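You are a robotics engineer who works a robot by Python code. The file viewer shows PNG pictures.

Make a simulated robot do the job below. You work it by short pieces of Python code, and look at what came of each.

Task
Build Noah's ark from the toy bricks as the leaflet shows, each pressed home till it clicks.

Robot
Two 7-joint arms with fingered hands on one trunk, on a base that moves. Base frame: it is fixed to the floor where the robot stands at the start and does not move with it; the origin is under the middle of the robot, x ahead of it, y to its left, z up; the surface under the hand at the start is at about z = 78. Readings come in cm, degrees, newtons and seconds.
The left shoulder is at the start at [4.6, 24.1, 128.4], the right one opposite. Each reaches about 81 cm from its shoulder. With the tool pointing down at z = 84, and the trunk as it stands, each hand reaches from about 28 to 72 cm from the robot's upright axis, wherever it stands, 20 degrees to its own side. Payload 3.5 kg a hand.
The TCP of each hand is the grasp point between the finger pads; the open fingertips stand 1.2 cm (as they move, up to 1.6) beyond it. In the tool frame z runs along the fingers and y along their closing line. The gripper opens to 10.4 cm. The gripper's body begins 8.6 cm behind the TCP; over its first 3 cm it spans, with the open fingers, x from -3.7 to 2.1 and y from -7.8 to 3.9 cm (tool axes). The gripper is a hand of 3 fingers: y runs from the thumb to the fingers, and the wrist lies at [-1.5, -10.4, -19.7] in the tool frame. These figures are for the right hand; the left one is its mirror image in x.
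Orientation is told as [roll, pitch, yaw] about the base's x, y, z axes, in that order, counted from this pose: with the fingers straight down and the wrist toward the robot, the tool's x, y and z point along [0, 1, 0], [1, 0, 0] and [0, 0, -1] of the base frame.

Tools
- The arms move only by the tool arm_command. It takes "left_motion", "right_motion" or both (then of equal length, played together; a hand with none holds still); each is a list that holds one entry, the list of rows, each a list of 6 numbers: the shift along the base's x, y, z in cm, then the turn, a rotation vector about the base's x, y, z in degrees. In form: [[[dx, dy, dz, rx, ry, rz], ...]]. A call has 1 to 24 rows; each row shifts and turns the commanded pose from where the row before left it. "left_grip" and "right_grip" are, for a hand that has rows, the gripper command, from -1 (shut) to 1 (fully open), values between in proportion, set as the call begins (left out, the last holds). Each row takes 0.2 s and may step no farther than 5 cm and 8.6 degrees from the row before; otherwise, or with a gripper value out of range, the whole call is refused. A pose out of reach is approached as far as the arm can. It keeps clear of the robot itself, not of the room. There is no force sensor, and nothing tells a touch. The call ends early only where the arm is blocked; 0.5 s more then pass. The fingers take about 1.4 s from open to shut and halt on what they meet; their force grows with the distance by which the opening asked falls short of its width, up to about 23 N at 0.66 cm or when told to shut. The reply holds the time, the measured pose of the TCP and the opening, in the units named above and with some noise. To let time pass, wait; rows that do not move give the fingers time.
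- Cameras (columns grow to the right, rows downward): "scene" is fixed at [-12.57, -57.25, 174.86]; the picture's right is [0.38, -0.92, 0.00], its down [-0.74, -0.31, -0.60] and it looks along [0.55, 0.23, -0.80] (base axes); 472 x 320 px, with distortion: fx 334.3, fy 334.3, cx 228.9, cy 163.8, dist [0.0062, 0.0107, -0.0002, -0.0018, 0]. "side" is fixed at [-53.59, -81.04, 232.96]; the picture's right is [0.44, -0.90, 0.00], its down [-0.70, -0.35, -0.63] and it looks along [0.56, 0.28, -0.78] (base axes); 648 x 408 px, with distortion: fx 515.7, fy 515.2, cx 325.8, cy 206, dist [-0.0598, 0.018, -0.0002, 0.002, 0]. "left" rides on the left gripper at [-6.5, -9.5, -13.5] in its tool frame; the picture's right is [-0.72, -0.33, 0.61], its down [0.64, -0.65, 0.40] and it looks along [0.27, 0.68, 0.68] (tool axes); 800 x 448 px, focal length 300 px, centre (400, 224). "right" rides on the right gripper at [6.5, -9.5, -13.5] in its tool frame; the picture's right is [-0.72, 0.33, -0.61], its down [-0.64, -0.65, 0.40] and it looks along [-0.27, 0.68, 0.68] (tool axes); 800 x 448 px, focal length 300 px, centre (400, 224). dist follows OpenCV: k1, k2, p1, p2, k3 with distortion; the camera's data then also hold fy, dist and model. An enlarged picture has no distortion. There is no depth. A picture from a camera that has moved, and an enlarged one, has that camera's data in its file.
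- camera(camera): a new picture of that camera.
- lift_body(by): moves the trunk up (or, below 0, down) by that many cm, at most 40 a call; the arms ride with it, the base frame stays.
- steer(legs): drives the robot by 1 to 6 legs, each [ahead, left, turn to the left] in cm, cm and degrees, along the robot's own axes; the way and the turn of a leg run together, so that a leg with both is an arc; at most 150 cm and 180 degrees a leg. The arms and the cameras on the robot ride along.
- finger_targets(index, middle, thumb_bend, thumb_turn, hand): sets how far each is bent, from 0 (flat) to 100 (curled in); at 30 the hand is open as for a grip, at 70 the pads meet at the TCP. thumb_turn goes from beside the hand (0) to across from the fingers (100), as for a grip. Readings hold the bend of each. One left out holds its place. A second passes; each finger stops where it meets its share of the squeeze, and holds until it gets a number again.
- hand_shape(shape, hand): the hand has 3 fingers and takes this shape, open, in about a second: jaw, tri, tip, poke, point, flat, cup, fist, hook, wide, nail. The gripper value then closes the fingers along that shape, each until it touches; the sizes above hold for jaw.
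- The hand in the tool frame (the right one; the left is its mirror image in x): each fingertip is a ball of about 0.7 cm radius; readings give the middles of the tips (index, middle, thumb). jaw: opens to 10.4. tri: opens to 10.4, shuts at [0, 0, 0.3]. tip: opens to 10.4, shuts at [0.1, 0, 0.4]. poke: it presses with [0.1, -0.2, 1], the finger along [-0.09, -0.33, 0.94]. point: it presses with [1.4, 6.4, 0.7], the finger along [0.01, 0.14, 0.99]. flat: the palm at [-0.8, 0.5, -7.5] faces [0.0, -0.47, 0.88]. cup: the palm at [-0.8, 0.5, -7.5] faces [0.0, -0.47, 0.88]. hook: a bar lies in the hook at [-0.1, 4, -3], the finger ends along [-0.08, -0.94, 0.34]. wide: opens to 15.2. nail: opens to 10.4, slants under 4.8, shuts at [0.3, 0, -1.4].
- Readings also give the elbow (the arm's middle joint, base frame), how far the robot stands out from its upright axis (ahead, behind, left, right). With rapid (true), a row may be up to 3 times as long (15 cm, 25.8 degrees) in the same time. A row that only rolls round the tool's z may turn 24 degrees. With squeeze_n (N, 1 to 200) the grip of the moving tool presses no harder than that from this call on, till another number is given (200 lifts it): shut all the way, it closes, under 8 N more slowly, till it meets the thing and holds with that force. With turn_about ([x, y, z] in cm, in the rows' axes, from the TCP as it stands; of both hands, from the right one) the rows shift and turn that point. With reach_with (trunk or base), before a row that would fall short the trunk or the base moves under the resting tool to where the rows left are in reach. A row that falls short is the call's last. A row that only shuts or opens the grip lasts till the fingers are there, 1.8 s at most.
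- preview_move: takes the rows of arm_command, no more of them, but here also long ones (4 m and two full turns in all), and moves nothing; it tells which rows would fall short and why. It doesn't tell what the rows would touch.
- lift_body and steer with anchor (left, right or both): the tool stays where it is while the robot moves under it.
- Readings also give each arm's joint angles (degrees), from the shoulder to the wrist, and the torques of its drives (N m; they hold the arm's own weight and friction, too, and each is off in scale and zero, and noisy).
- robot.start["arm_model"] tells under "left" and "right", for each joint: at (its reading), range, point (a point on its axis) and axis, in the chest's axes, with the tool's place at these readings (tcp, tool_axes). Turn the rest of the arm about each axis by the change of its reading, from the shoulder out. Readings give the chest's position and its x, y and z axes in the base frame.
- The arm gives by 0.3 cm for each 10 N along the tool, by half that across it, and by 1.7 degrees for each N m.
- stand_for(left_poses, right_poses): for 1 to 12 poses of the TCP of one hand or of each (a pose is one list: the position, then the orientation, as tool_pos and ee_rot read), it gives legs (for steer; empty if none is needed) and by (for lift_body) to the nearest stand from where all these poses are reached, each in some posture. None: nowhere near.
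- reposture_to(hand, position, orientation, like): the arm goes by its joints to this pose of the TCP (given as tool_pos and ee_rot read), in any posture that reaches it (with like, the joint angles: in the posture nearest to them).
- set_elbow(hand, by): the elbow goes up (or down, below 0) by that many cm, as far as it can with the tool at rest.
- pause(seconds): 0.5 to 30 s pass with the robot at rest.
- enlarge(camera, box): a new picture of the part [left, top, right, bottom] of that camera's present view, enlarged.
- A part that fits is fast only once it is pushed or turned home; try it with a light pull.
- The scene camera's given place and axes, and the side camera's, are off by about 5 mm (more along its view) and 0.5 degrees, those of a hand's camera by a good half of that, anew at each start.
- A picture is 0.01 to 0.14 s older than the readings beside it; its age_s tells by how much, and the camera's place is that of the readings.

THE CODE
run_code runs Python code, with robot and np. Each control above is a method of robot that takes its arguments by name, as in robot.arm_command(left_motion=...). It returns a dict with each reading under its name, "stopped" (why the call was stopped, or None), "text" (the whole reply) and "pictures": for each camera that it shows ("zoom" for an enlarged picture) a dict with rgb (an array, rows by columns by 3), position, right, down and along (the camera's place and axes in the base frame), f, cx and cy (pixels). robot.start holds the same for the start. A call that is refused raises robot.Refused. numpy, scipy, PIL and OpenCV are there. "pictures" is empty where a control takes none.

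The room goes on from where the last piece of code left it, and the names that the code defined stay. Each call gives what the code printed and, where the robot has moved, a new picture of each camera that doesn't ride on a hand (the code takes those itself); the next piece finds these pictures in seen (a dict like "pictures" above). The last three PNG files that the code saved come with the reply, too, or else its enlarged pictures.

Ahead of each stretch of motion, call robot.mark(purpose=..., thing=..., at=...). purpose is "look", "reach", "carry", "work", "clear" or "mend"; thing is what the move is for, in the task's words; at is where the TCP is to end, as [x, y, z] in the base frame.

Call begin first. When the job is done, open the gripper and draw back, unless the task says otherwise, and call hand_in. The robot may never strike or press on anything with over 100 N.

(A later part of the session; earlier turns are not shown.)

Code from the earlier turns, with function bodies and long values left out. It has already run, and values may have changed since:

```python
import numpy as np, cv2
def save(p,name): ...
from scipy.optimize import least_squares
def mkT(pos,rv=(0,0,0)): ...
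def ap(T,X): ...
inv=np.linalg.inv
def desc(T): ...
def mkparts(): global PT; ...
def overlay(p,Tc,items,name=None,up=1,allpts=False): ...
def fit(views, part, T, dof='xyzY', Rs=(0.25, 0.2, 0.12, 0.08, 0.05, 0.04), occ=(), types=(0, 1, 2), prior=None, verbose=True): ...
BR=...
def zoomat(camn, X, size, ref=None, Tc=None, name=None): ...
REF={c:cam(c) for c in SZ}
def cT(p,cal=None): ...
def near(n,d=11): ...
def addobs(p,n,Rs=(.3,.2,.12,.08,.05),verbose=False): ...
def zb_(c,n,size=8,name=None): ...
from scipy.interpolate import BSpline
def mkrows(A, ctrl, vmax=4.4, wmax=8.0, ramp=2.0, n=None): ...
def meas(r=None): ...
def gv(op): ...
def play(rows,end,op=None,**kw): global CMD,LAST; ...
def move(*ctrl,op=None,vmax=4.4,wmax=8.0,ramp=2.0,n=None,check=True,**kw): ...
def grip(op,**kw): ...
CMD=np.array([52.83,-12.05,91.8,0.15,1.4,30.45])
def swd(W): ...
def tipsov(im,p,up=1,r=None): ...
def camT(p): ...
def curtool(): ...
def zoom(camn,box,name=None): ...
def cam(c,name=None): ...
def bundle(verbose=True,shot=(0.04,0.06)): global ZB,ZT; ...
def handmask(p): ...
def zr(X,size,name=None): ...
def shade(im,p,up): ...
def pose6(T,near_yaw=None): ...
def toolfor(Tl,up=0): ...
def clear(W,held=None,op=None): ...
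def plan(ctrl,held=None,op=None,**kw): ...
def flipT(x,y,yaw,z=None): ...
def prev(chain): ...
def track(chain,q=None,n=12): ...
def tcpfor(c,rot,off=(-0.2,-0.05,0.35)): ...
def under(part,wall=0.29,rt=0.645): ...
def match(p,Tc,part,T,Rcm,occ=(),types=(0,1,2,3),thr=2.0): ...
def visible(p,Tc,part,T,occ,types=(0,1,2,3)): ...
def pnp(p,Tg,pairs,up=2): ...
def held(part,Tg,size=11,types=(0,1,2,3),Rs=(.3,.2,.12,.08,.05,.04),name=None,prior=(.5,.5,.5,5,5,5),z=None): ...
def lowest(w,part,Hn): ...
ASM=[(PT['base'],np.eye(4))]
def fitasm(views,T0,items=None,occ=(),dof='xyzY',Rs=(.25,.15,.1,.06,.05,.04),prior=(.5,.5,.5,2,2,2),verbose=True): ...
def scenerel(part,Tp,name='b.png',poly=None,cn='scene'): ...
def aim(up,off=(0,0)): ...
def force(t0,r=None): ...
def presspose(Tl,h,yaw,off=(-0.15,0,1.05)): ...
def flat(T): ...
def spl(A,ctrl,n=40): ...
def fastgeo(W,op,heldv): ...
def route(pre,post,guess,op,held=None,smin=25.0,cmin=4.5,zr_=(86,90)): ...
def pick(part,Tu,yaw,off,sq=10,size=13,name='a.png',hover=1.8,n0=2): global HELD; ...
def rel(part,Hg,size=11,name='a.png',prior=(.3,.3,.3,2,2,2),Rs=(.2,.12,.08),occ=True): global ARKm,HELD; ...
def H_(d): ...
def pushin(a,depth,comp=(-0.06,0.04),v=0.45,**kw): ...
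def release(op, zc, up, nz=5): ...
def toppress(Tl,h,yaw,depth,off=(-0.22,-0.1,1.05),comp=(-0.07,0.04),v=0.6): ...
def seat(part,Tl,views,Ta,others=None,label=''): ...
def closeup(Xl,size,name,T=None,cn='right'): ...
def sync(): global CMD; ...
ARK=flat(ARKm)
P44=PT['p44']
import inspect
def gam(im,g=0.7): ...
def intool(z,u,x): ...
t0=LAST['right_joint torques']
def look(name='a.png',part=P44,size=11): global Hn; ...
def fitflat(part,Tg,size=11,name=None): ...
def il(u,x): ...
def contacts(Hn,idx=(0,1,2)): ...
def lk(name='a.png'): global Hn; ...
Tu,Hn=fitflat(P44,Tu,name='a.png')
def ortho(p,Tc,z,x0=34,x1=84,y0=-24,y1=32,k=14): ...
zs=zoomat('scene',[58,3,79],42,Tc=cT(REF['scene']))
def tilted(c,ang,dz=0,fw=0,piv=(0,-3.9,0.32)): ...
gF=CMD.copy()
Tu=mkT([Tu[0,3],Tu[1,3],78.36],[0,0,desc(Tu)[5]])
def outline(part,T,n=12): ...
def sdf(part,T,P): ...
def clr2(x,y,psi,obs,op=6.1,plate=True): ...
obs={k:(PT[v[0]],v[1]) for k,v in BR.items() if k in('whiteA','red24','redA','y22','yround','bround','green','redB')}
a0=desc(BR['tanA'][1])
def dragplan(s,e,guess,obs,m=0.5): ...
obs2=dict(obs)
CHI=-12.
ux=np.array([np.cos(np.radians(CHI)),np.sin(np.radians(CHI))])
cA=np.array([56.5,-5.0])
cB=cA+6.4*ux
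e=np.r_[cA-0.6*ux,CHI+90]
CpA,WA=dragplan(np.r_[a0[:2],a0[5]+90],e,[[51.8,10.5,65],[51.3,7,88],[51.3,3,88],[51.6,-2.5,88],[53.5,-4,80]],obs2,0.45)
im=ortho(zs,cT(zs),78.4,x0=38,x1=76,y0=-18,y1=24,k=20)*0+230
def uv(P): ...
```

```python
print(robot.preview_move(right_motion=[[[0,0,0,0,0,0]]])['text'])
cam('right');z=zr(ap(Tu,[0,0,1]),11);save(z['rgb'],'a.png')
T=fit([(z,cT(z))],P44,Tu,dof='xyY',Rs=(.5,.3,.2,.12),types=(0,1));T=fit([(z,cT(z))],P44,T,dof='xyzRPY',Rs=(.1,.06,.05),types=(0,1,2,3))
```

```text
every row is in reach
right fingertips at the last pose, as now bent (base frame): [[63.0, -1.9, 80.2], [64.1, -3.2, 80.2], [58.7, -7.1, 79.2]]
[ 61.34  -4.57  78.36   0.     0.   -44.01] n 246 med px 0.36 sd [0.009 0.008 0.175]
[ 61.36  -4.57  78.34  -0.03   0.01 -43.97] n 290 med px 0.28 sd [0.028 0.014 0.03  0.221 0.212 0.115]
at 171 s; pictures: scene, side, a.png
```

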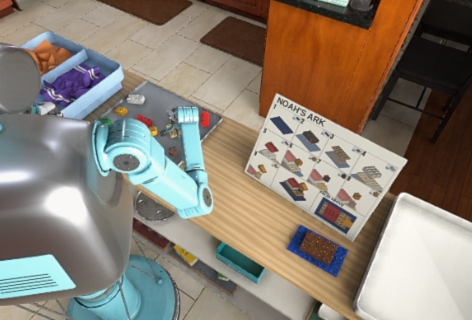

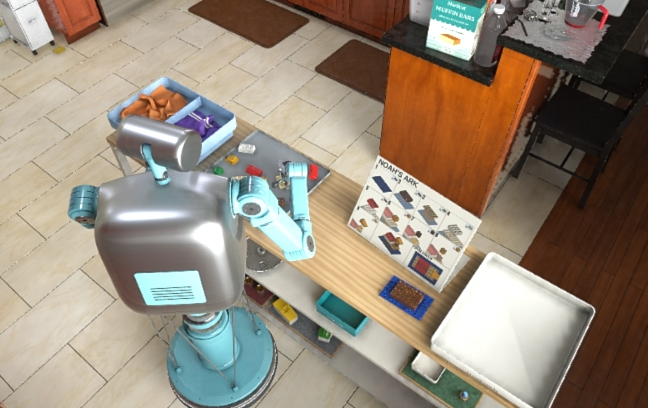

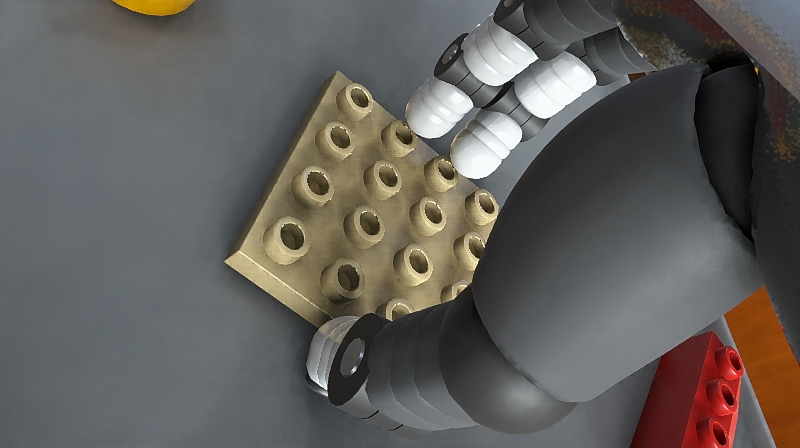

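```python
Tu=T;c=desc(Tu)
robot.mark(purpose='carry',thing='first tan plate',at=[round(cB[0],1),round(cB[1],1),79.6])
g=tcpfor([c[0],c[1],78.36],[0,0,c[5]+90],(-0.12,-0.1,1.26));print(g)
r1,W=mkrows(CMD,[g+[0,0,0.3,0,0,0],g],n=3,ramp=1);play([[0,0,.05,0,0,0],[0,0,-.05,0,0,0]]+r1,W[-1],7.0,squeeze_n=200)
g2=tcpfor([*cB,78.36],[0,0,CHI+90],(-0.12,-0.15,1.26))
r2,W=mkrows(CMD,[g2],vmax=1.5,wmax=7,ramp=1.5);play([[0.]*6]*3+r2,W[-1],0,squeeze_n=2)
TB,Hn=fitflat(P44,mkT([*cB,78.36],[0,0,CHI]),name='a.png');contacts(Hn)
```

```text
[61.34306375 -4.41471586 79.62        0.          0.         46.03      ]
stopped: None | clock=173.0 tool_pos=[61.22, -4.56, 79.65] ee_rot=[0.0, 0.1, 46.1] opening=7.0 fingertips=[[0.62, 4.2, 0.45], [-1.1, 4.26, 0.4], [-0.01, -4.4, 0.29]] joint angles=[11.6, 25.1, 3.8, 109.3, 33.4, -76.0, -10.0] elbow=[32.72, -27.55, 90.89]
   cmd [61.34 -4.41 79.62  0.    0.   46.03] meas-cmd [-0.12 -0.15  0.03  0.    0.1   0.07]
stopped: None | clock=176.2 tool_pos=[62.67, -6.25, 79.68] ee_rot=[0.0, -0.2, 78.3] opening=5.79 fingertips=[[0.59, 3.58, 0.42], [-1.1, 3.62, 0.47], [0.12, -3.7, 0.33]] joint angles=[19.5, 35.6, 0.6, 93.5, 62.5, -78.2, -45.8] elbow=[37.77, -29.88, 94.84]
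   cmd [62.67 -6.16 79.62  0.    0.   78.  ] meas-cmd [-0.   -0.09  0.06  0.   -0.2   0.3 ]
[ 62.62  -6.4   78.36  -0.15  -0.17 -13.38] n 257 med px 0.29 sd [0.015 0.022 0.032 0.293 0.283 0.117]
   in tool [   0.02   -0.16    1.32  179.65    0.17 -178.32]
   tip 0 out 0.54 over edge 0.31 angle 30.0
   tip 1 out 0.63 over edge 0.26 angle 22.0
   tip 2 out 0.37 over edge 0.35 angle 43.0
at 176 s; pictures: scene, side, a.png
```

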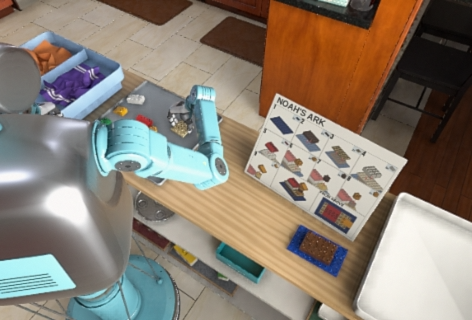

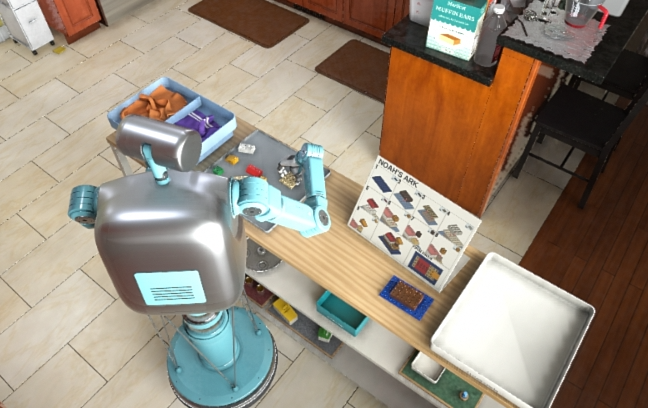

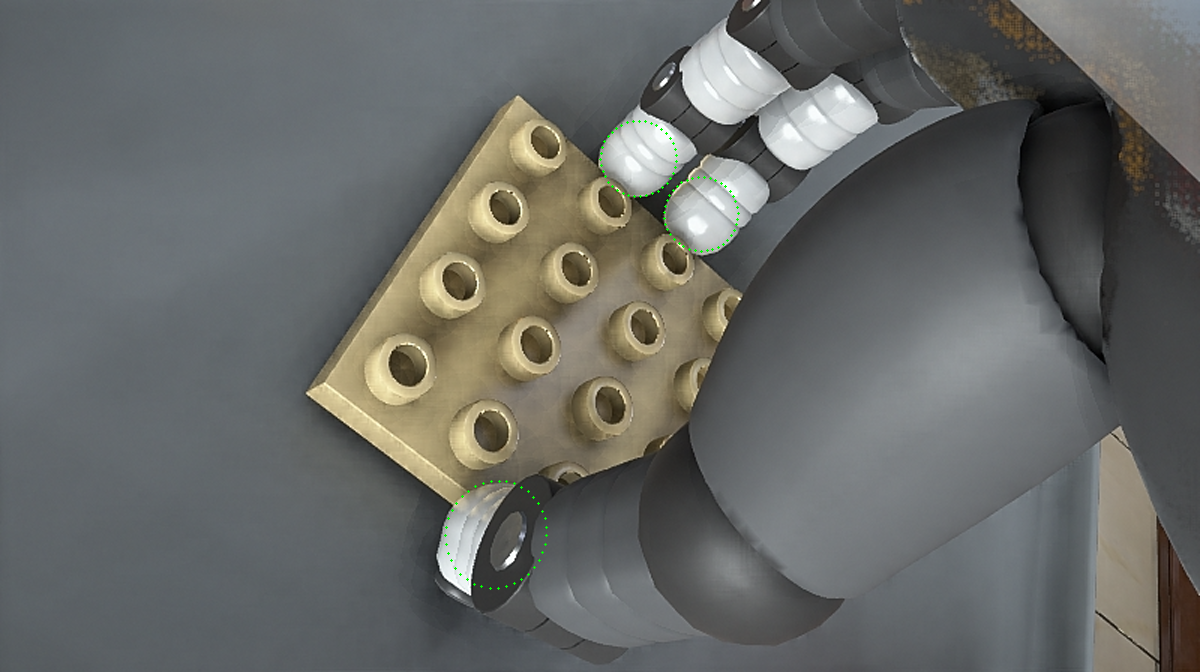

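```python
BR['tanB']=('p44',TB);a0=desc(BR['tanA'][1]);psi=a0[5]+180
gh=tcpfor([a0[0],a0[1],78.36],[0,0,psi],(-0.12,-0.1,3.0))
ctrl=[CMD+[0,0,3.5,0,0,0],[58.5,1,84.6,0,0,95],gh+[0.3,-1,3,0,0,-3],gh]
s_,c_,ok,W=plan(ctrl,op=7.2)
print(np.round(W,1).tolist())
assert ok
robot.mark(purpose='reach',thing='second tan plate',at=[round(v,1) for v in gh[:3]])
r1,W=mkrows(CMD,ctrl);play([[0.]*6]+r1,W[-1],7.2,squeeze_n=200)
TA,Hn=fitflat(P44,BR['tanA'][1],name='a.png');save(REF['right'],'b.png')
```

```text
rows 8 swd min/max 42.0 45.5 at [59.6 -1.  83.9  0.   0.  90.3] leaflet 22.1 at [62.7 -6.2 79.6  0.   0.  78. ]
every row is in reach
[[62.7, -6.2, 79.6, 0.0, 0.0, 78.0], [62.6, -6.0, 80.7, 0.0, 0.0, 78.3], [61.5, -4.2, 82.9, 0.0, 0.0, 82.6], [59.6, -1.0, 83.9, 0.0, 0.0, 90.3], [57.5, 2.3, 84.2, 0.0, 0.0, 98.0], [55.4, 5.5, 84.3, 0.0, 0.0, 105.7], [53.4, 8.7, 83.7, 0.0, 0.0, 113.4], [52.1, 10.9, 82.3, 0.0, 0.0, 119.0], [51.9, 11.4, 81.4, 0.0, 0.0, 120.4]]
stopped: None | clock=179.3 tool_pos=[51.86, 11.34, 81.33] ee_rot=[0.1, -0.2, 120.6] opening=7.12 fingertips=[[0.6, 4.27, 0.37], [-1.08, 4.38, 0.42], [-0.03, -4.32, 0.32]] joint angles=[38.7, 20.8, -25.6, 88.5, 64.8, -90.3, -60.2] elbow=[41.54, -18.25, 94.86]
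   cmd [ 51.88  11.39  81.36   0.     0.   120.36] meas-cmd [-0.02 -0.05 -0.03  0.1  -0.2   0.24]
[ 52.11  11.32  78.42   0.12  -0.03 -59.58] n 312 med px 0.28 sd [0.005 0.021 0.029 0.201 0.26  0.113]
   in tool [  -0.21   -0.16    2.91 -179.78    0.23  -89.82]
at 179 s; pictures: scene, side, a.png, b.png
```

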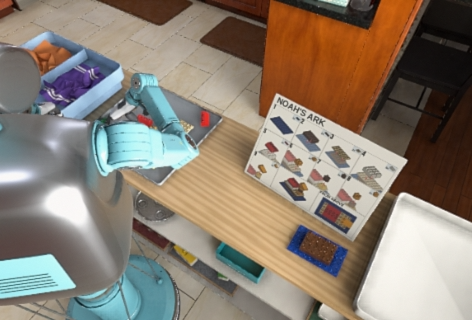

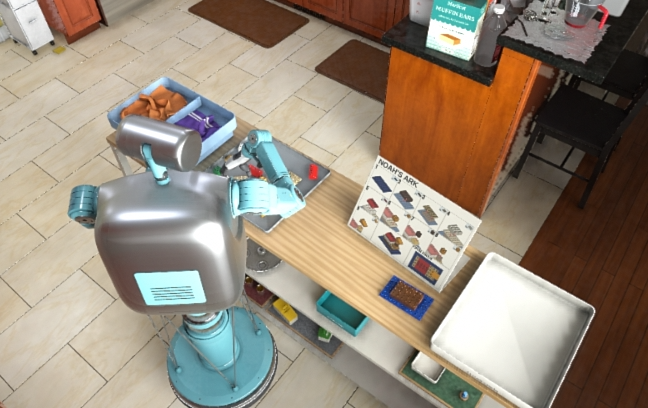

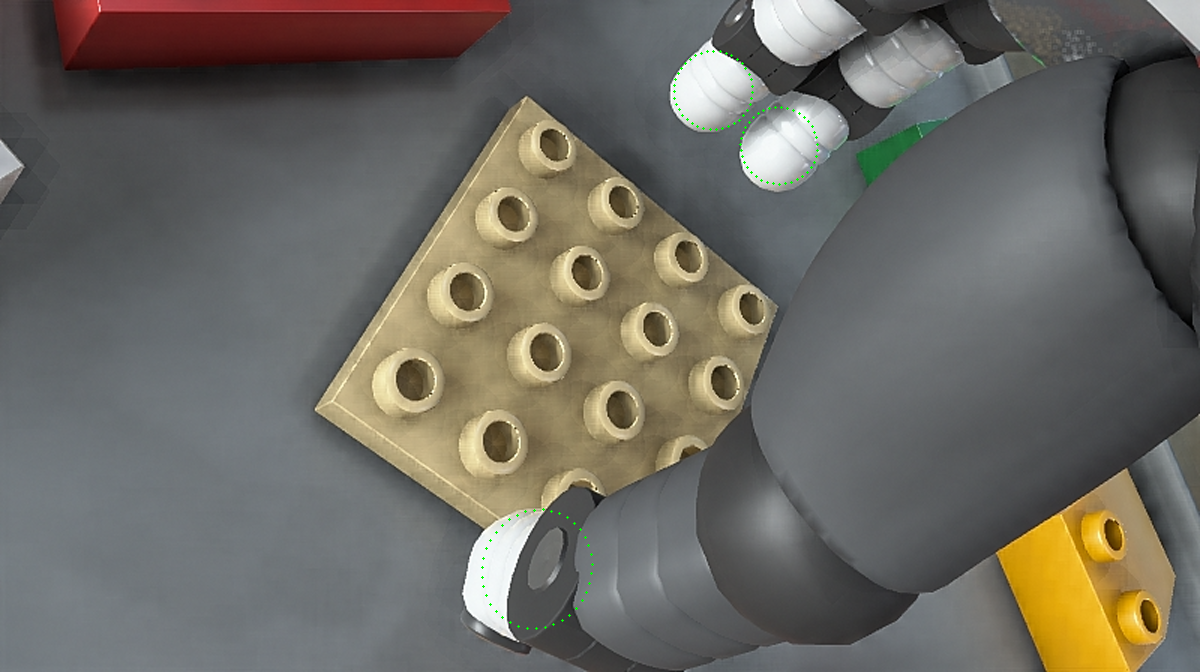

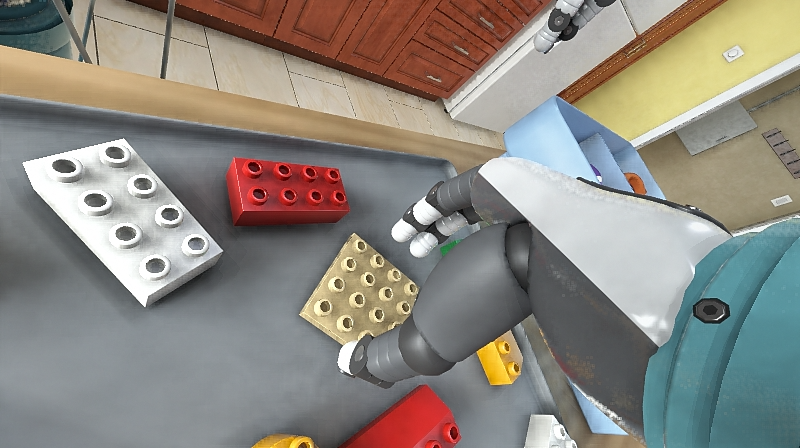

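```python
for k in('whiteA','red24'):
    q=PT[BR[k][0]];z=zr(ap(BR[k][1],[0,0,1]),12);T=fit([(z,cT(z))],q,BR[k][1],dof='xyY',Rs=(.3,.2,.12,.08,.05));print(k,desc(BR[k][1]));BR[k]=(BR[k][0],mkT([T[0,3],T[1,3],78.36],[0,0,desc(T)[5]]))
pl=cam('left','a.png');zl=zoomat('left',ap(curtool(),[0,0,0.5]),12,Tc=camT(pl));save(cv2.resize(gam(zl['rgb'],0.9),None,fx=2,fy=2,interpolation=cv2.INTER_CUBIC),'b.png')
```

```text
[  44.28    1.8    78.34    0.      0.   -163.02] n 291 med px 0.52 sd [0.005 0.004 0.082]
whiteA [  44.22    1.83   78.34    0.      0.   -163.22]
[  44.32    9.21   78.34    0.      0.   -102.91] n 293 med px 0.29 sd [0.003 0.005 0.092]
red24 [  44.26    9.22   78.34    0.      0.   -102.93]
at 179 s; pictures: a.png, b.png
```

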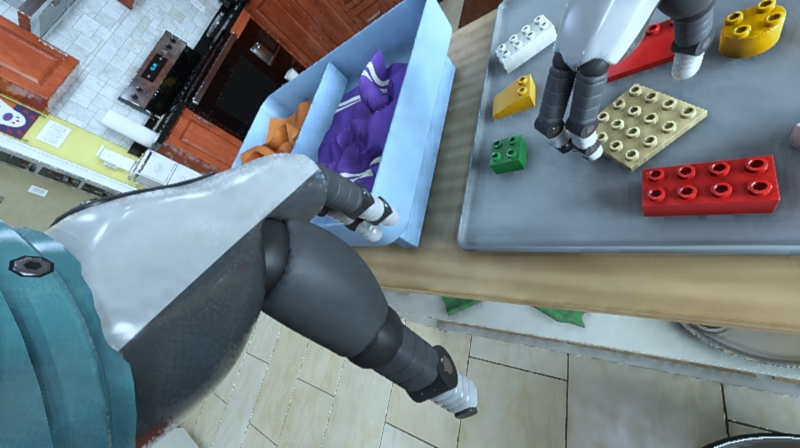

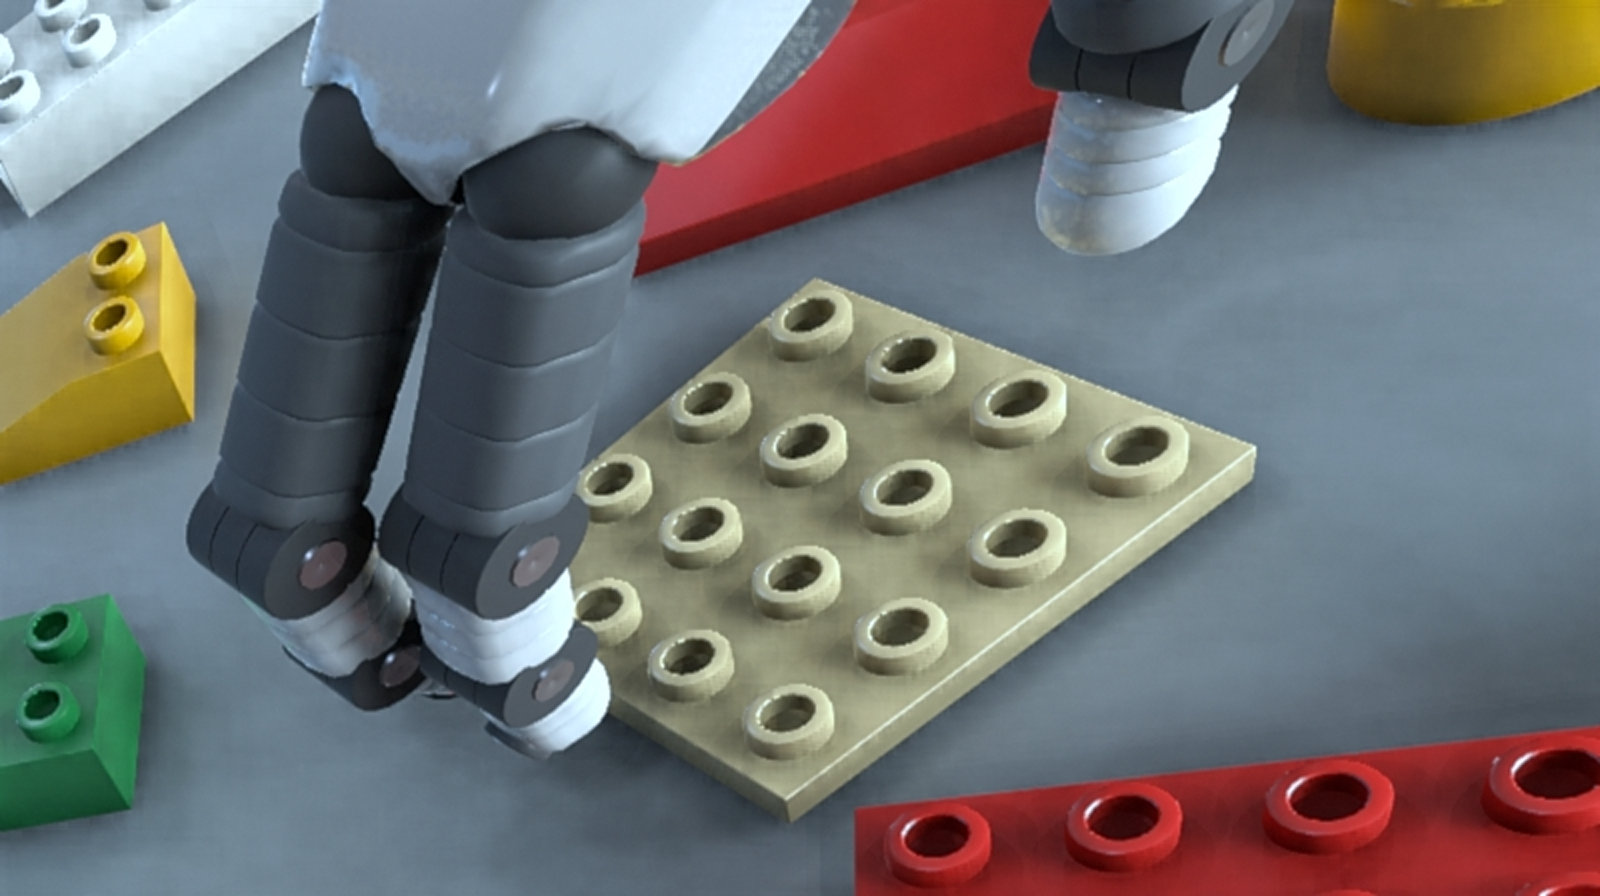

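```python
CHI=desc(TB)[5];ux=np.array([np.cos(np.radians(CHI)),np.sin(np.radians(CHI))]);cB=TB[:2,3];cA=cB-6.4*ux
obs2={k:(PT[v[0]],v[1]) for k,v in BR.items() if k in('whiteA','red24','redA','y22','yround','bround','tanB')}
a0=desc(TA);s3=np.r_[a0[:2],a0[5]+180];e=np.r_[cA-0.5*ux,CHI+90]
def dragplan(s,e,guess,obs,m=0.5):
    def path(x):
        Cp=np.vstack([s,x.reshape(-1,3),e]);k=3;t=np.r_[[0]*k,np.linspace(0,1,len(Cp)-k+1),[1]*k];return BSpline(t,Cp,k)(np.linspace(0,1,50)),Cp
    def f(x):
        W,_=path(x);c=np.array([clr2(*w,obs,op=5.8) for w in W]);d=np.diff(W,axis=0);dd=np.diff(W,2,axis=0)
        return np.r_[np.maximum(m-c,0).ravel()*10,np.linalg.norm(d[:,:2],axis=1)*.5,d[:,2]*.08,(dd*[4,4,.8]).ravel()]
    r=least_squares(f,np.ravel(guess).astype(float));W,Cp=path(r.x);c=np.array([clr2(*w,obs,op=5.8) for w in W]);print(np.round(Cp,1).tolist(),dict(zip(obs,np.round(c.min(0),2).tolist())));return Cp,W
CpA,WA=dragplan(s3,e,[[51.6,10,110],[51.3,7,95],[51.4,3,90],[51.6,-2.5,88],[53.5,-4,80]],obs2,0.42)
OFFP=(-0.1,-0.15,1.22)
ctrlA=[tcpfor([w[0],w[1],78.36],[0,0,w[2]],OFFP) for w in CpA]
print(np.round(WA[::4],1).tolist())
t=robot.preview_move(right_motion=[mkrows(CMD,ctrlA,n=20)[0]])['text'];print(t)
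```

```text
[[52.1, 11.3, 120.4], [51.5, 9.7, 116.3], [50.0, 6.4, 107.5], [51.5, 1.8, 101.0], [51.8, -2.8, 93.4], [54.6, -4.2, 82.2], [55.9, -4.8, 76.6]] {'tanB': 0.55, 'whiteA': 0.42, 'redA': 1.7, 'y22': 3.44, 'yround': 0.42, 'red24': 0.73, 'bround': 0.42}
[[52.1, 11.3, 120.4], [51.5, 9.7, 116.3], [51.0, 8.1, 112.4], [50.7, 6.5, 108.8], [50.7, 5.0, 105.9], [51.0, 3.5, 103.4], [51.3, 2.0, 101.1], [51.6, 0.5, 98.7], [51.8, -1.0, 96.0], [52.3, -2.2, 92.6], [53.2, -3.2, 88.3], [54.3, -4.0, 83.4], [55.6, -4.7, 78.0]]
every row is in reach
right fingertips at the last pose, as now bent (base frame): [[56.2, -0.3, 79.2], [57.9, -0.7, 79.2], [54.8, -8.9, 79.3]]
at 179 s; pictures: scene, side
```

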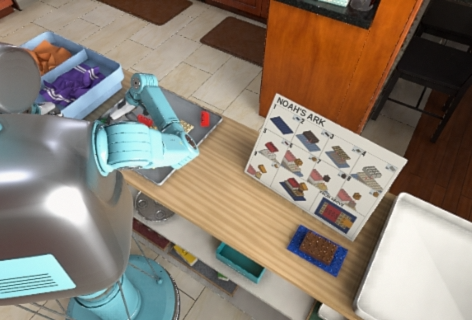

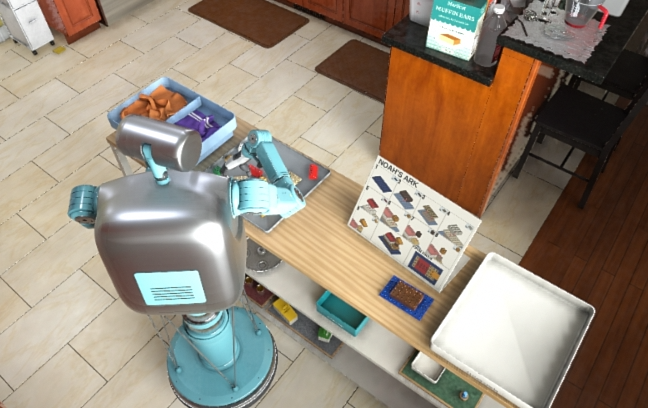

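```python
for w,zf in zip(ctrlA,np.linspace(78.43,78.33,len(ctrlA))): w[2]=zf+1.22
move(ctrlA[0]+[0,0,0.8,0,0,0],ctrlA[0],vmax=0.9,ramp=1)
robot.mark(purpose='carry',thing='second tan plate',at=[round(v,1) for v in ctrlA[-1][:3]])
r2,W=mkrows(CMD,ctrlA[1:],vmax=1.6,wmax=7,ramp=2);print(len(r2));play([[0.]*6]*3+r2,W[-1],0,squeeze_n=2)
def pairfit(TAg,TBg,name='a.png'):
    cam('right');z=zr(.5*(TAg[:3,3]+TBg[:3,3])+[0,0,.8],13);out=[]
    for T,o in((TAg,TBg),(TBg,TAg)):
        T=fit([(z,cT(z))],P44,T,dof='xyY',Rs=(.4,.3,.2,.12),types=(0,),verbose=False);T=fit([(z,cT(z))],P44,T,dof='xyzY',Rs=(.1,.06,.05),types=(0,1),verbose=False,occ=[(P44,o)]);out.append(T)
    zz=out[0][2,3];out[1][2,3]=zz
    out[1]=fit([(z,cT(z))],P44,out[1],dof='xyY',Rs=(.1,.06,.05,.04),types=(0,1),occ=[(P44,out[0])])
    save(overlay(z,cT(z),[(P44,out[0]),(P44,out[1])],None,2),name);print('   A',desc(out[0]),'B in A',desc(inv(out[0])@out[1]));return out
TA,TB2=pairfit(mkT([*e[:2],78.36],[0,0,CHI]),TB);Hn=inv(curtool())@TA;print(desc(Hn))
zs=zoomat('scene',[59,-5,79],18,Tc=cT(cam('scene')));save(cv2.resize(zs['rgb'],None,fx=2,fy=2,interpolation=cv2.INTER_CUBIC),'b.png')
```

```text
stopped: None | clock=180.3 tool_pos=[52.01, 11.34, 79.83] ee_rot=[0.1, -0.2, 120.5] opening=7.12 fingertips=[[0.6, 4.27, 0.37], [-1.08, 4.38, 0.42], [-0.03, -4.32, 0.32]] joint angles=[38.0, 20.4, -26.1, 86.1, 64.2, -88.3, -62.4] elbow=[41.18, -18.39, 94.68]
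   cmd [ 51.95  11.4   79.65   0.     0.   120.42] meas-cmd [ 0.06 -0.06  0.18  0.1  -0.2   0.08]
14
stopped: None | clock=184.6 tool_pos=[55.88, -4.5, 79.65] ee_rot=[-0.1, -0.3, 77.0] opening=5.87 fingertips=[[0.63, 3.57, 0.44], [-1.12, 3.76, 0.4], [0.05, -3.84, 0.34]] joint angles=[7.9, 33.9, 1.5, 110.5, 57.3, -76.7, -35.2] elbow=[33.16, -31.77, 93.25]
   cmd [55.84 -4.63 79.55  0.    0.   76.62] meas-cmd [ 0.04  0.13  0.1  -0.1  -0.3   0.38]
[ 62.75  -6.21  78.4   -0.15  -0.17 -13.3 ] n 164 med px 0.29 sd [0.008 0.006 0.144]
   A [ 55.9   -4.63  78.4    0.     0.   -13.19] B in A [ 7.03  0.03  0.   -0.15 -0.17 -0.1 ]
[  -0.04   -0.13    1.25  179.7    -0.1  -179.81]
at 185 s; pictures: scene, side, a.png, b.png
```

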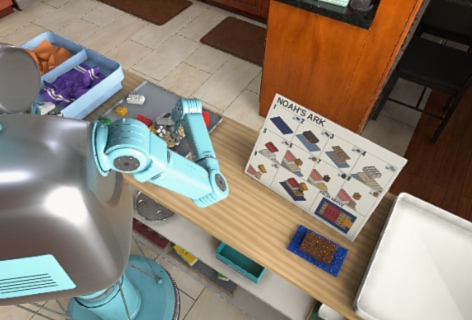

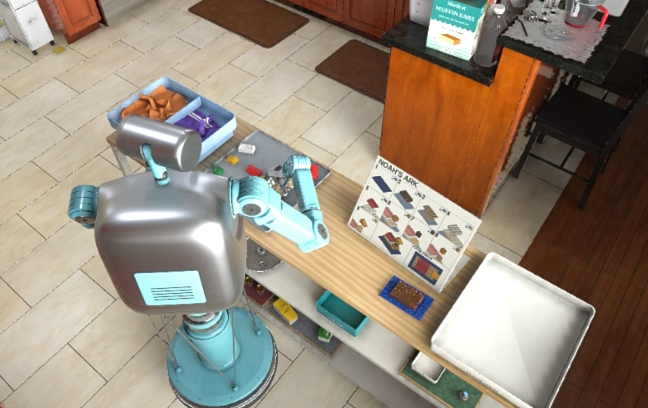

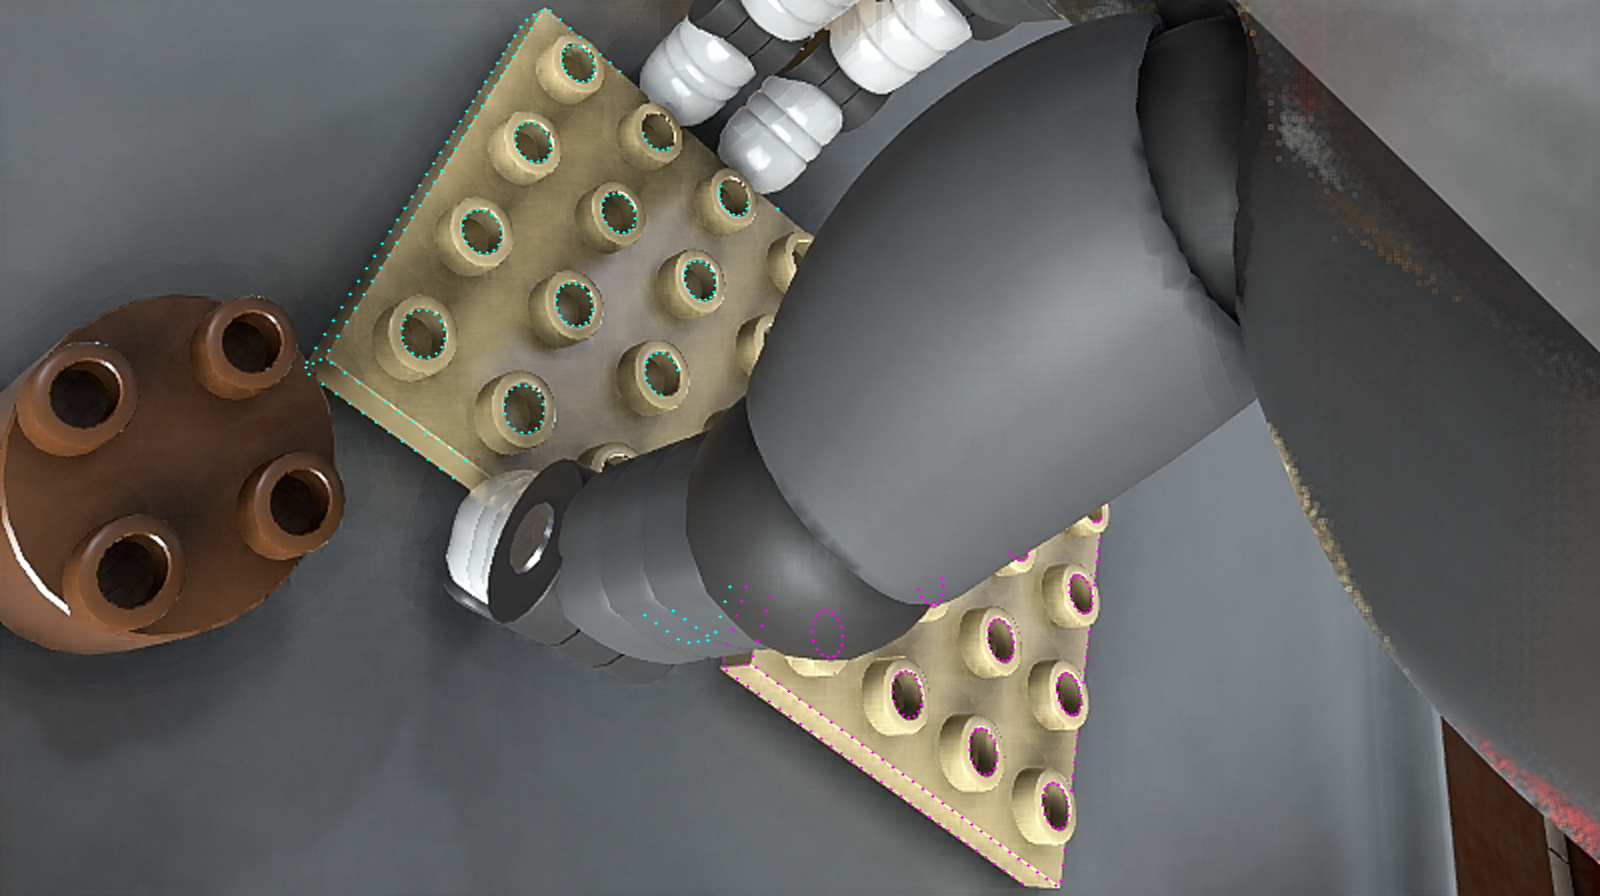

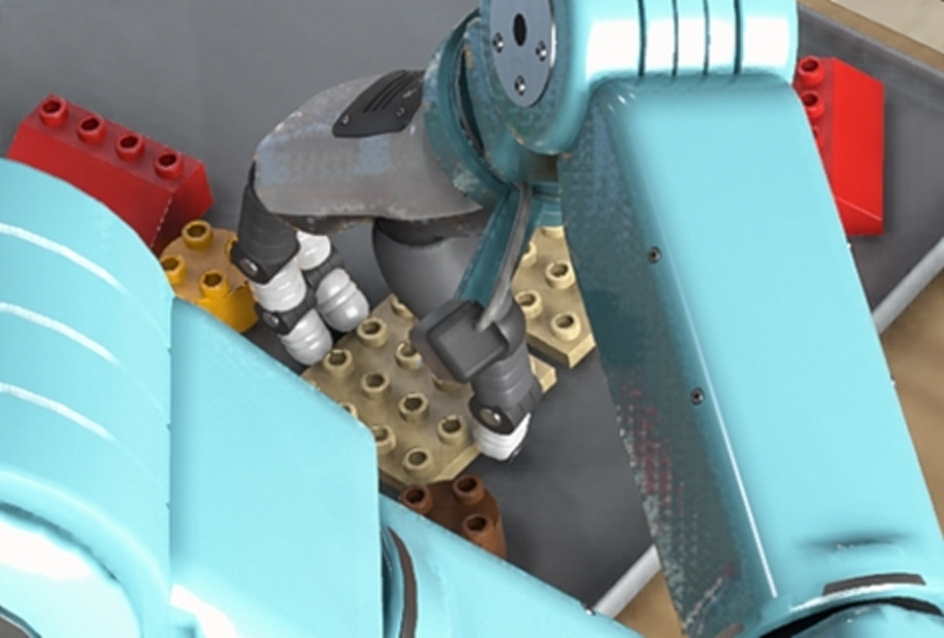

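```python
d=TA[:3,:3]@np.array([7.03-6.36,0.03,0]);move(CMD+np.r_[d,0,0,-0.1],n=3,ramp=1,check=False)
TA,TB2=pairfit(mkT(d)@TA,TB2)
```

```text
stopped: None | clock=185.5 tool_pos=[56.43, -4.71, 79.66] ee_rot=[-0.1, -0.3, 77.0] opening=5.88 fingertips=[[0.63, 3.57, 0.44], [-1.12, 3.76, 0.4], [0.05, -3.84, 0.34]] joint angles=[8.9, 34.2, 1.4, 109.2, 57.8, -76.7, -35.9] elbow=[33.32, -31.83, 93.19]
   cmd [56.5  -4.76 79.55  0.    0.   76.52] meas-cmd [-0.07  0.05  0.11 -0.1  -0.3   0.48]
[ 62.68  -6.3   78.41  -0.15  -0.17 -13.4 ] n 138 med px 0.29 sd [0.009 0.007 0.184]
   A [ 56.42  -4.84  78.41   0.     0.   -13.73] B in A [ 6.42  0.07  0.   -0.15 -0.17  0.32]
at 186 s; pictures: scene, side, a.png
```

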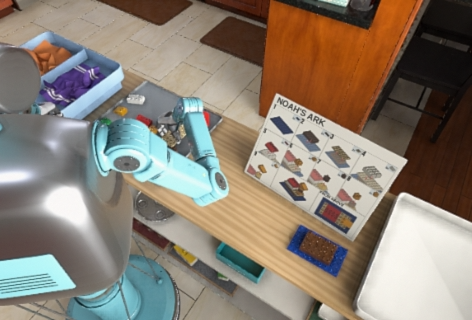

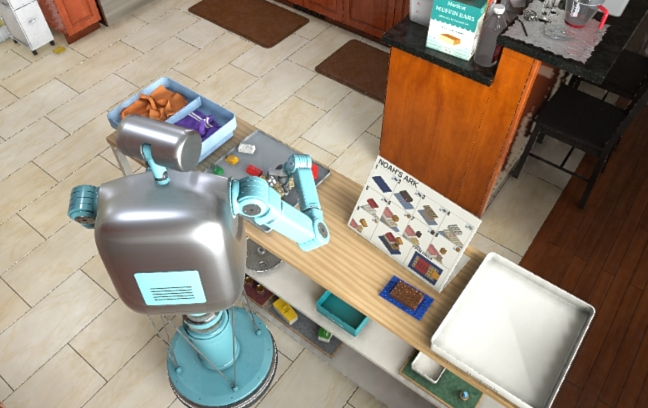

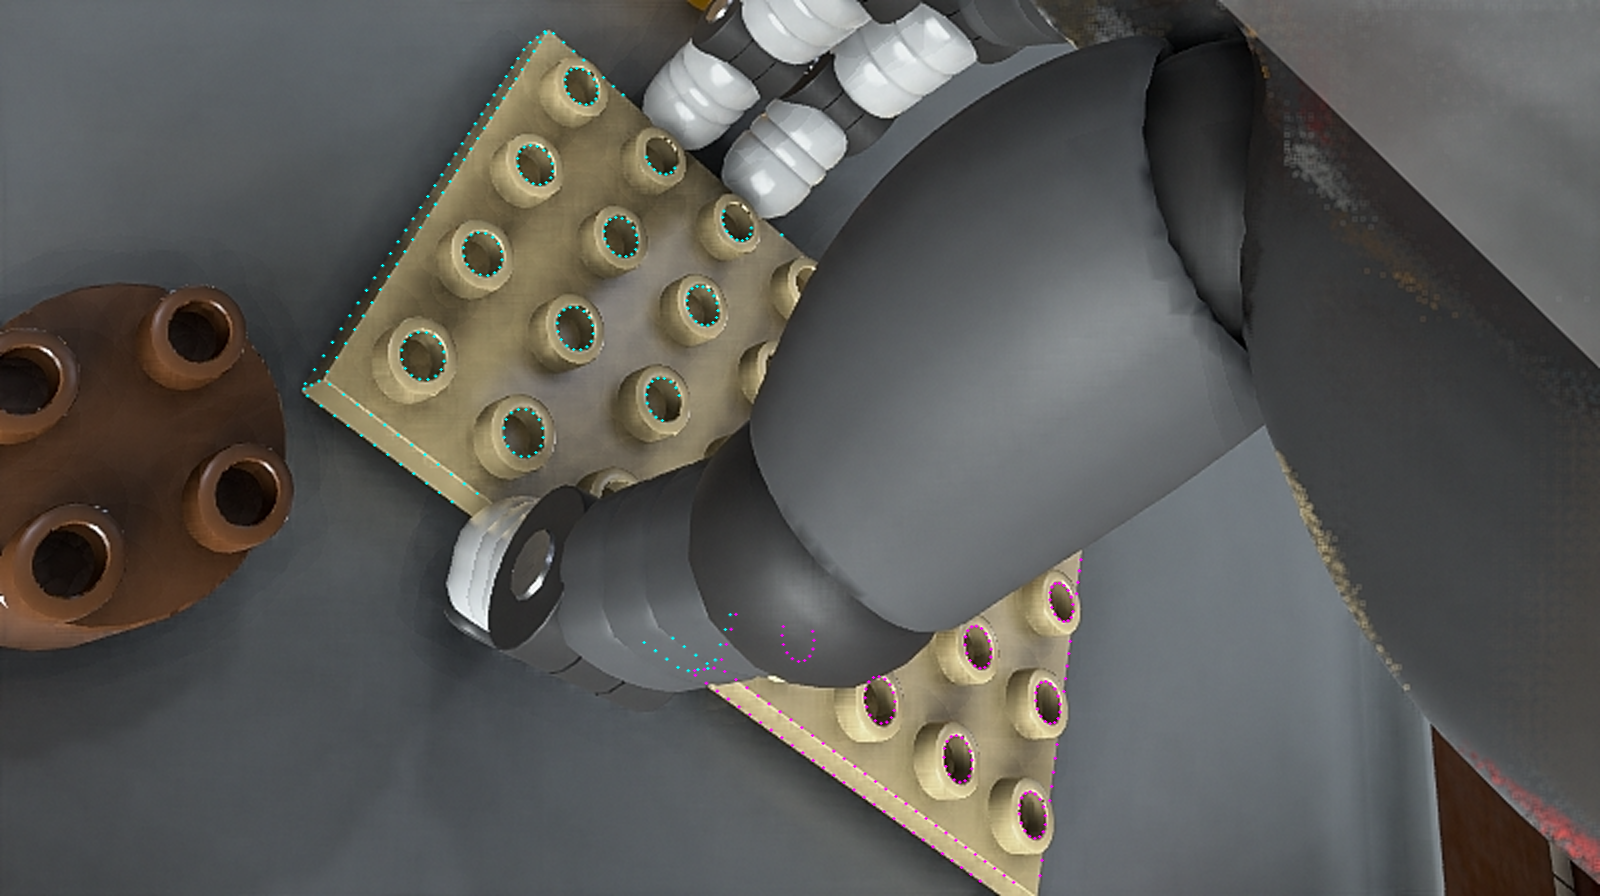

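```python
robot.mark(purpose='clear',thing='second tan plate',at=[56.5,-4.8,81.5])
r1,W=mkrows(CMD,[CMD+[0,0,2.0,0,0,0]],n=2,ramp=1);play([[0.]*6]+r1,W[-1],6.9,squeeze_n=200)
TA,TB2=pairfit(TA,TB2)
zs=zoomat('scene',[59,-5,79],18,Tc=cT(cam('scene')));save(cv2.resize(zs['rgb'],None,fx=2,fy=2,interpolation=cv2.INTER_CUBIC),'b.png')
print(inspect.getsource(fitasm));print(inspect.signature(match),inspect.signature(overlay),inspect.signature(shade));print(desc(BR['whiteB'][1]))
```

```text
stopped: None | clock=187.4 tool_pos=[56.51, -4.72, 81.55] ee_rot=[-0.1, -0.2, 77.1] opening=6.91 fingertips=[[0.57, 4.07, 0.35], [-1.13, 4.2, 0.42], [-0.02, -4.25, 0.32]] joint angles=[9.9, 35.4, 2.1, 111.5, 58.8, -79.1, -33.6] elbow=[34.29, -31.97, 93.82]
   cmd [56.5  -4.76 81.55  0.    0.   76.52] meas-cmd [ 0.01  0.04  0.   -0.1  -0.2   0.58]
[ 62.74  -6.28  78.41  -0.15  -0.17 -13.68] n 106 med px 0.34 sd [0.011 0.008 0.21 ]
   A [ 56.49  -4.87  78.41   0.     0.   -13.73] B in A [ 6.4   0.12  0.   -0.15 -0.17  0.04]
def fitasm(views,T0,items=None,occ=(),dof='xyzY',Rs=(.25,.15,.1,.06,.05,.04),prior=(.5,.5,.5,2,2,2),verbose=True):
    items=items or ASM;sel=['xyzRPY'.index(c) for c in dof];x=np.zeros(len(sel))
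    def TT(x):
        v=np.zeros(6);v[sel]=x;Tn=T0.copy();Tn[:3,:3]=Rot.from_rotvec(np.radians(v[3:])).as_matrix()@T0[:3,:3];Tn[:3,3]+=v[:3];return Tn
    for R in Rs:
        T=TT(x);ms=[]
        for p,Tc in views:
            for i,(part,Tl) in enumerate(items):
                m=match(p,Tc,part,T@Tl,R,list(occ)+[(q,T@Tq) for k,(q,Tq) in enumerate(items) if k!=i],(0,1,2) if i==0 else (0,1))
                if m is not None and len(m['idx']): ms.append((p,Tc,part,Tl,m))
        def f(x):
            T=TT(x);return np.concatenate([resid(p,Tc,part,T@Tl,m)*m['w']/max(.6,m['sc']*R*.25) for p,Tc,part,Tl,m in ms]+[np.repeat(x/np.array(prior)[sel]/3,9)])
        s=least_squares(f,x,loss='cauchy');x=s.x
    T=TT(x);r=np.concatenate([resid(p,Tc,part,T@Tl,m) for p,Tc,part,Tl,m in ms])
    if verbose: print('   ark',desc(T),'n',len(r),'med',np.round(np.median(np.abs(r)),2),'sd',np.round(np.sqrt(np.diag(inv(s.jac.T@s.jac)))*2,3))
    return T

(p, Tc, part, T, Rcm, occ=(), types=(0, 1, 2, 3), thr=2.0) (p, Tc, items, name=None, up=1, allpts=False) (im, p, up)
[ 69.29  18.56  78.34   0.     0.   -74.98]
at 187 s; pictures: scene, side, a.png, b.png
```

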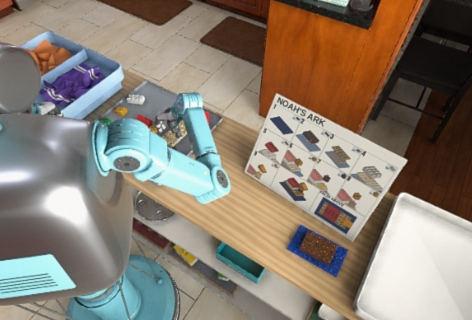

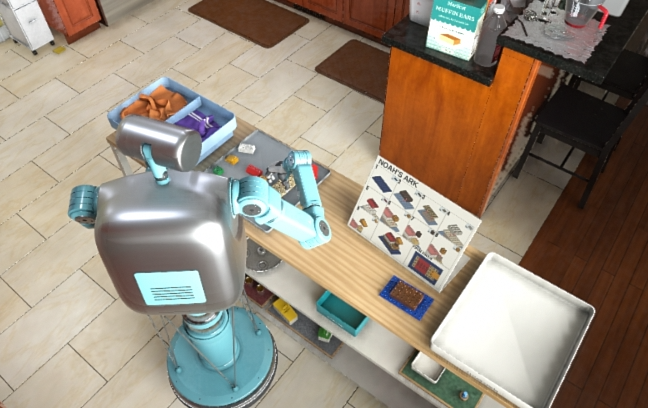

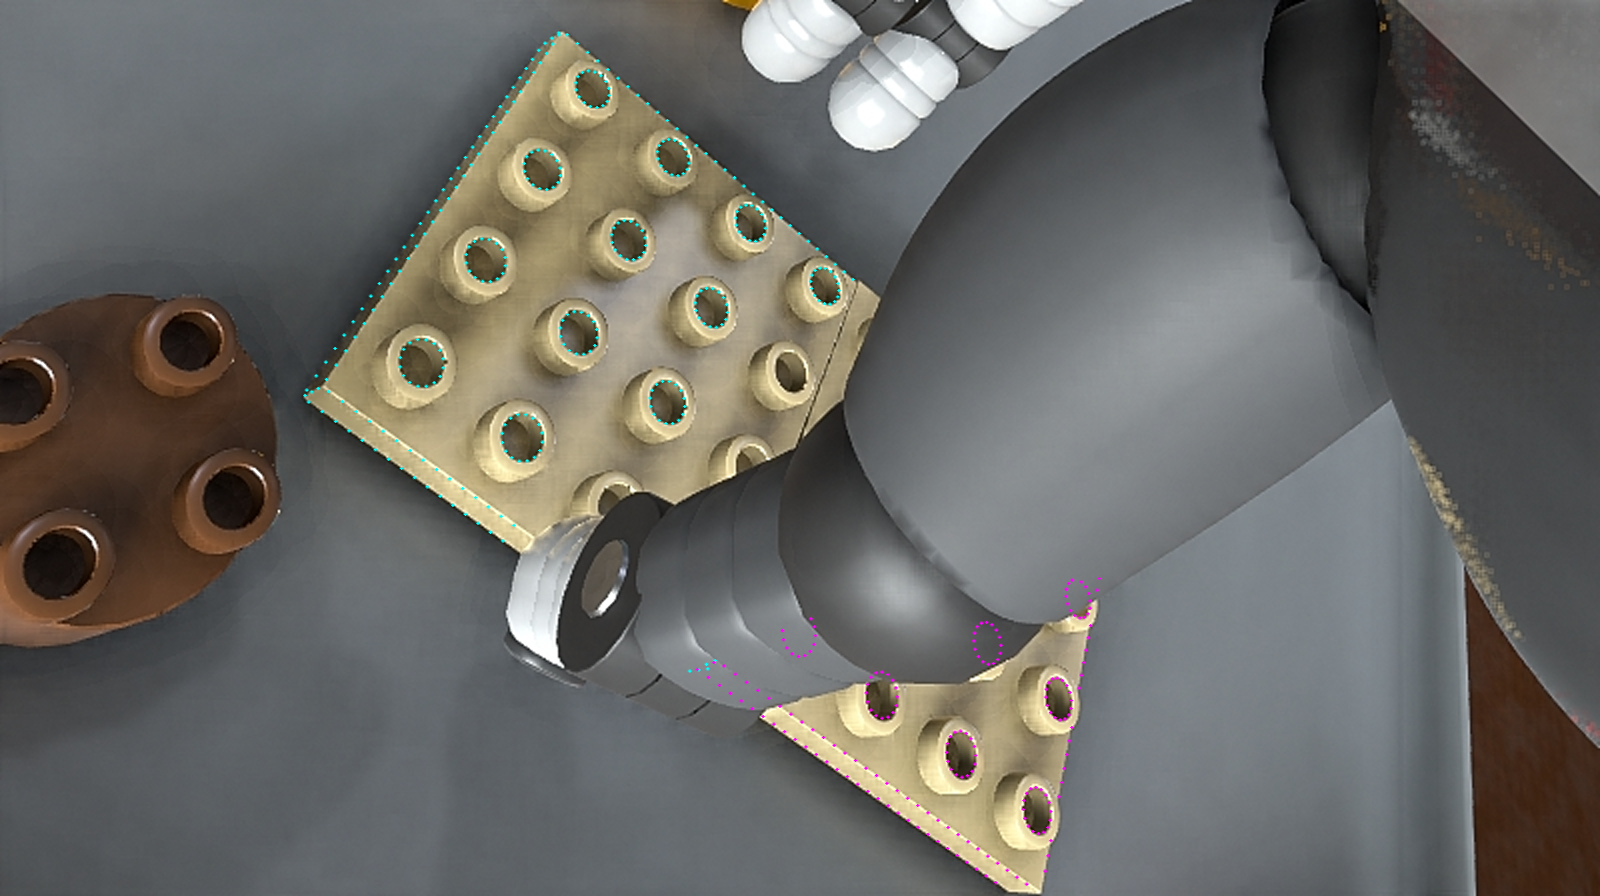

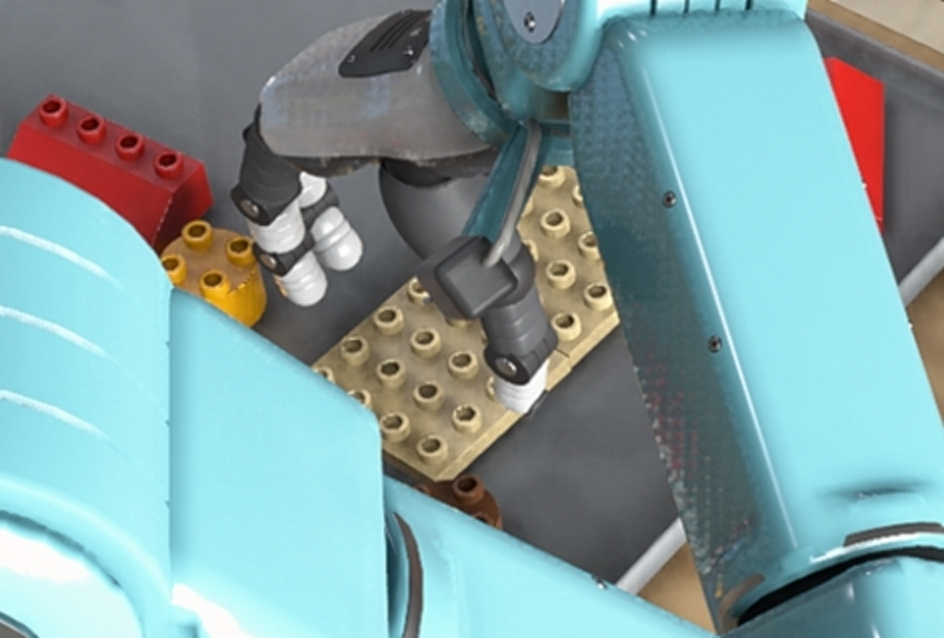

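```python
ARK_main,ASM_main=ARK.copy(),list(ASM)
mid=.5*(TA[:3,3]+TB2[:3,3]);DK=mkT([mid[0],mid[1],78.38],[0,0,-13.4]);print(desc(DK))
B24=PT['b24'];Tw=BR['whiteB'][1].copy();Tw[2,3]=78.38;c=desc(Tw)
g=tcpfor(c[:3],[0,0,c[5]+90],(-0.15,-0.03,1.7))
ctrl=[CMD+[0,0,2.5,0,0,0],[62.5,6,85,0,0,48],g+[-0.3,-0.5,4.5,0,0,0],g+[0,0,2,0,0,0],g]
s_,c_,ok,W=plan(ctrl,op=5);print(np.round(W,1).tolist());assert ok
robot.mark(purpose='reach',thing='first white brick',at=[round(v,1) for v in g[:3]])
move(*ctrl,op=5.0,ramp=2.5)
Tw,Hw=fitflat(B24,Tw,name='a.png')
```

```text
[ 59.62  -5.58  78.38   0.     0.   -13.4 ]
rows 11 swd min/max 36.9 53.2 at [57.8 -2.4 83.7  0.   0.  70.2] leaflet 24.6 at [56.5 -4.8 81.6  0.   0.  76.5]
every row is in reach
[[56.5, -4.8, 81.6, 0.0, 0.0, 76.5], [56.7, -4.5, 82.5, 0.0, 0.0, 75.7], [57.8, -2.4, 83.7, 0.0, 0.0, 70.2], [59.4, 0.4, 84.3, 0.0, 0.0, 62.7], [60.9, 3.2, 84.6, 0.0, 0.0, 55.3], [62.4, 6.0, 84.7, 0.0, 0.0, 47.8], [64.0, 8.8, 84.8, 0.0, 0.0, 40.4], [65.5, 11.6, 84.7, 0.0, 0.0, 32.9], [67.0, 14.4, 84.4, 0.0, 0.0, 25.5], [68.5, 17.3, 83.6, 0.0, 0.0, 18.0], [69.3, 18.7, 81.1, 0.0, 0.0, 15.1], [69.3, 18.7, 80.1, 0.0, 0.0, 15.0]]
stopped: None | clock=190.1 tool_pos=[69.15, 18.68, 80.14] ee_rot=[-0.2, -0.1, 15.4] opening=4.92 fingertips=[[0.6, 3.28, 0.38], [-1.17, 3.21, 0.38], [-0.04, -3.32, 0.32]] joint angles=[51.9, 2.6, -27.9, 60.3, -2.4, -69.9, 40.1] elbow=[42.02, -7.32, 97.99]
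   cmd [69.28 18.71 80.08  0.    0.   15.02] meas-cmd [-0.13 -0.03  0.06 -0.2  -0.1   0.38]
[ 69.25  18.5   78.38   0.3    0.1  -75.  ] n 179 med px 0.27 sd [0.026 0.009 0.033 0.251 0.249 0.182]
   in tool [  -0.19    0.04    1.77 -179.8    -0.3  -179.6 ]
at 190 s; pictures: scene, side, a.png
```

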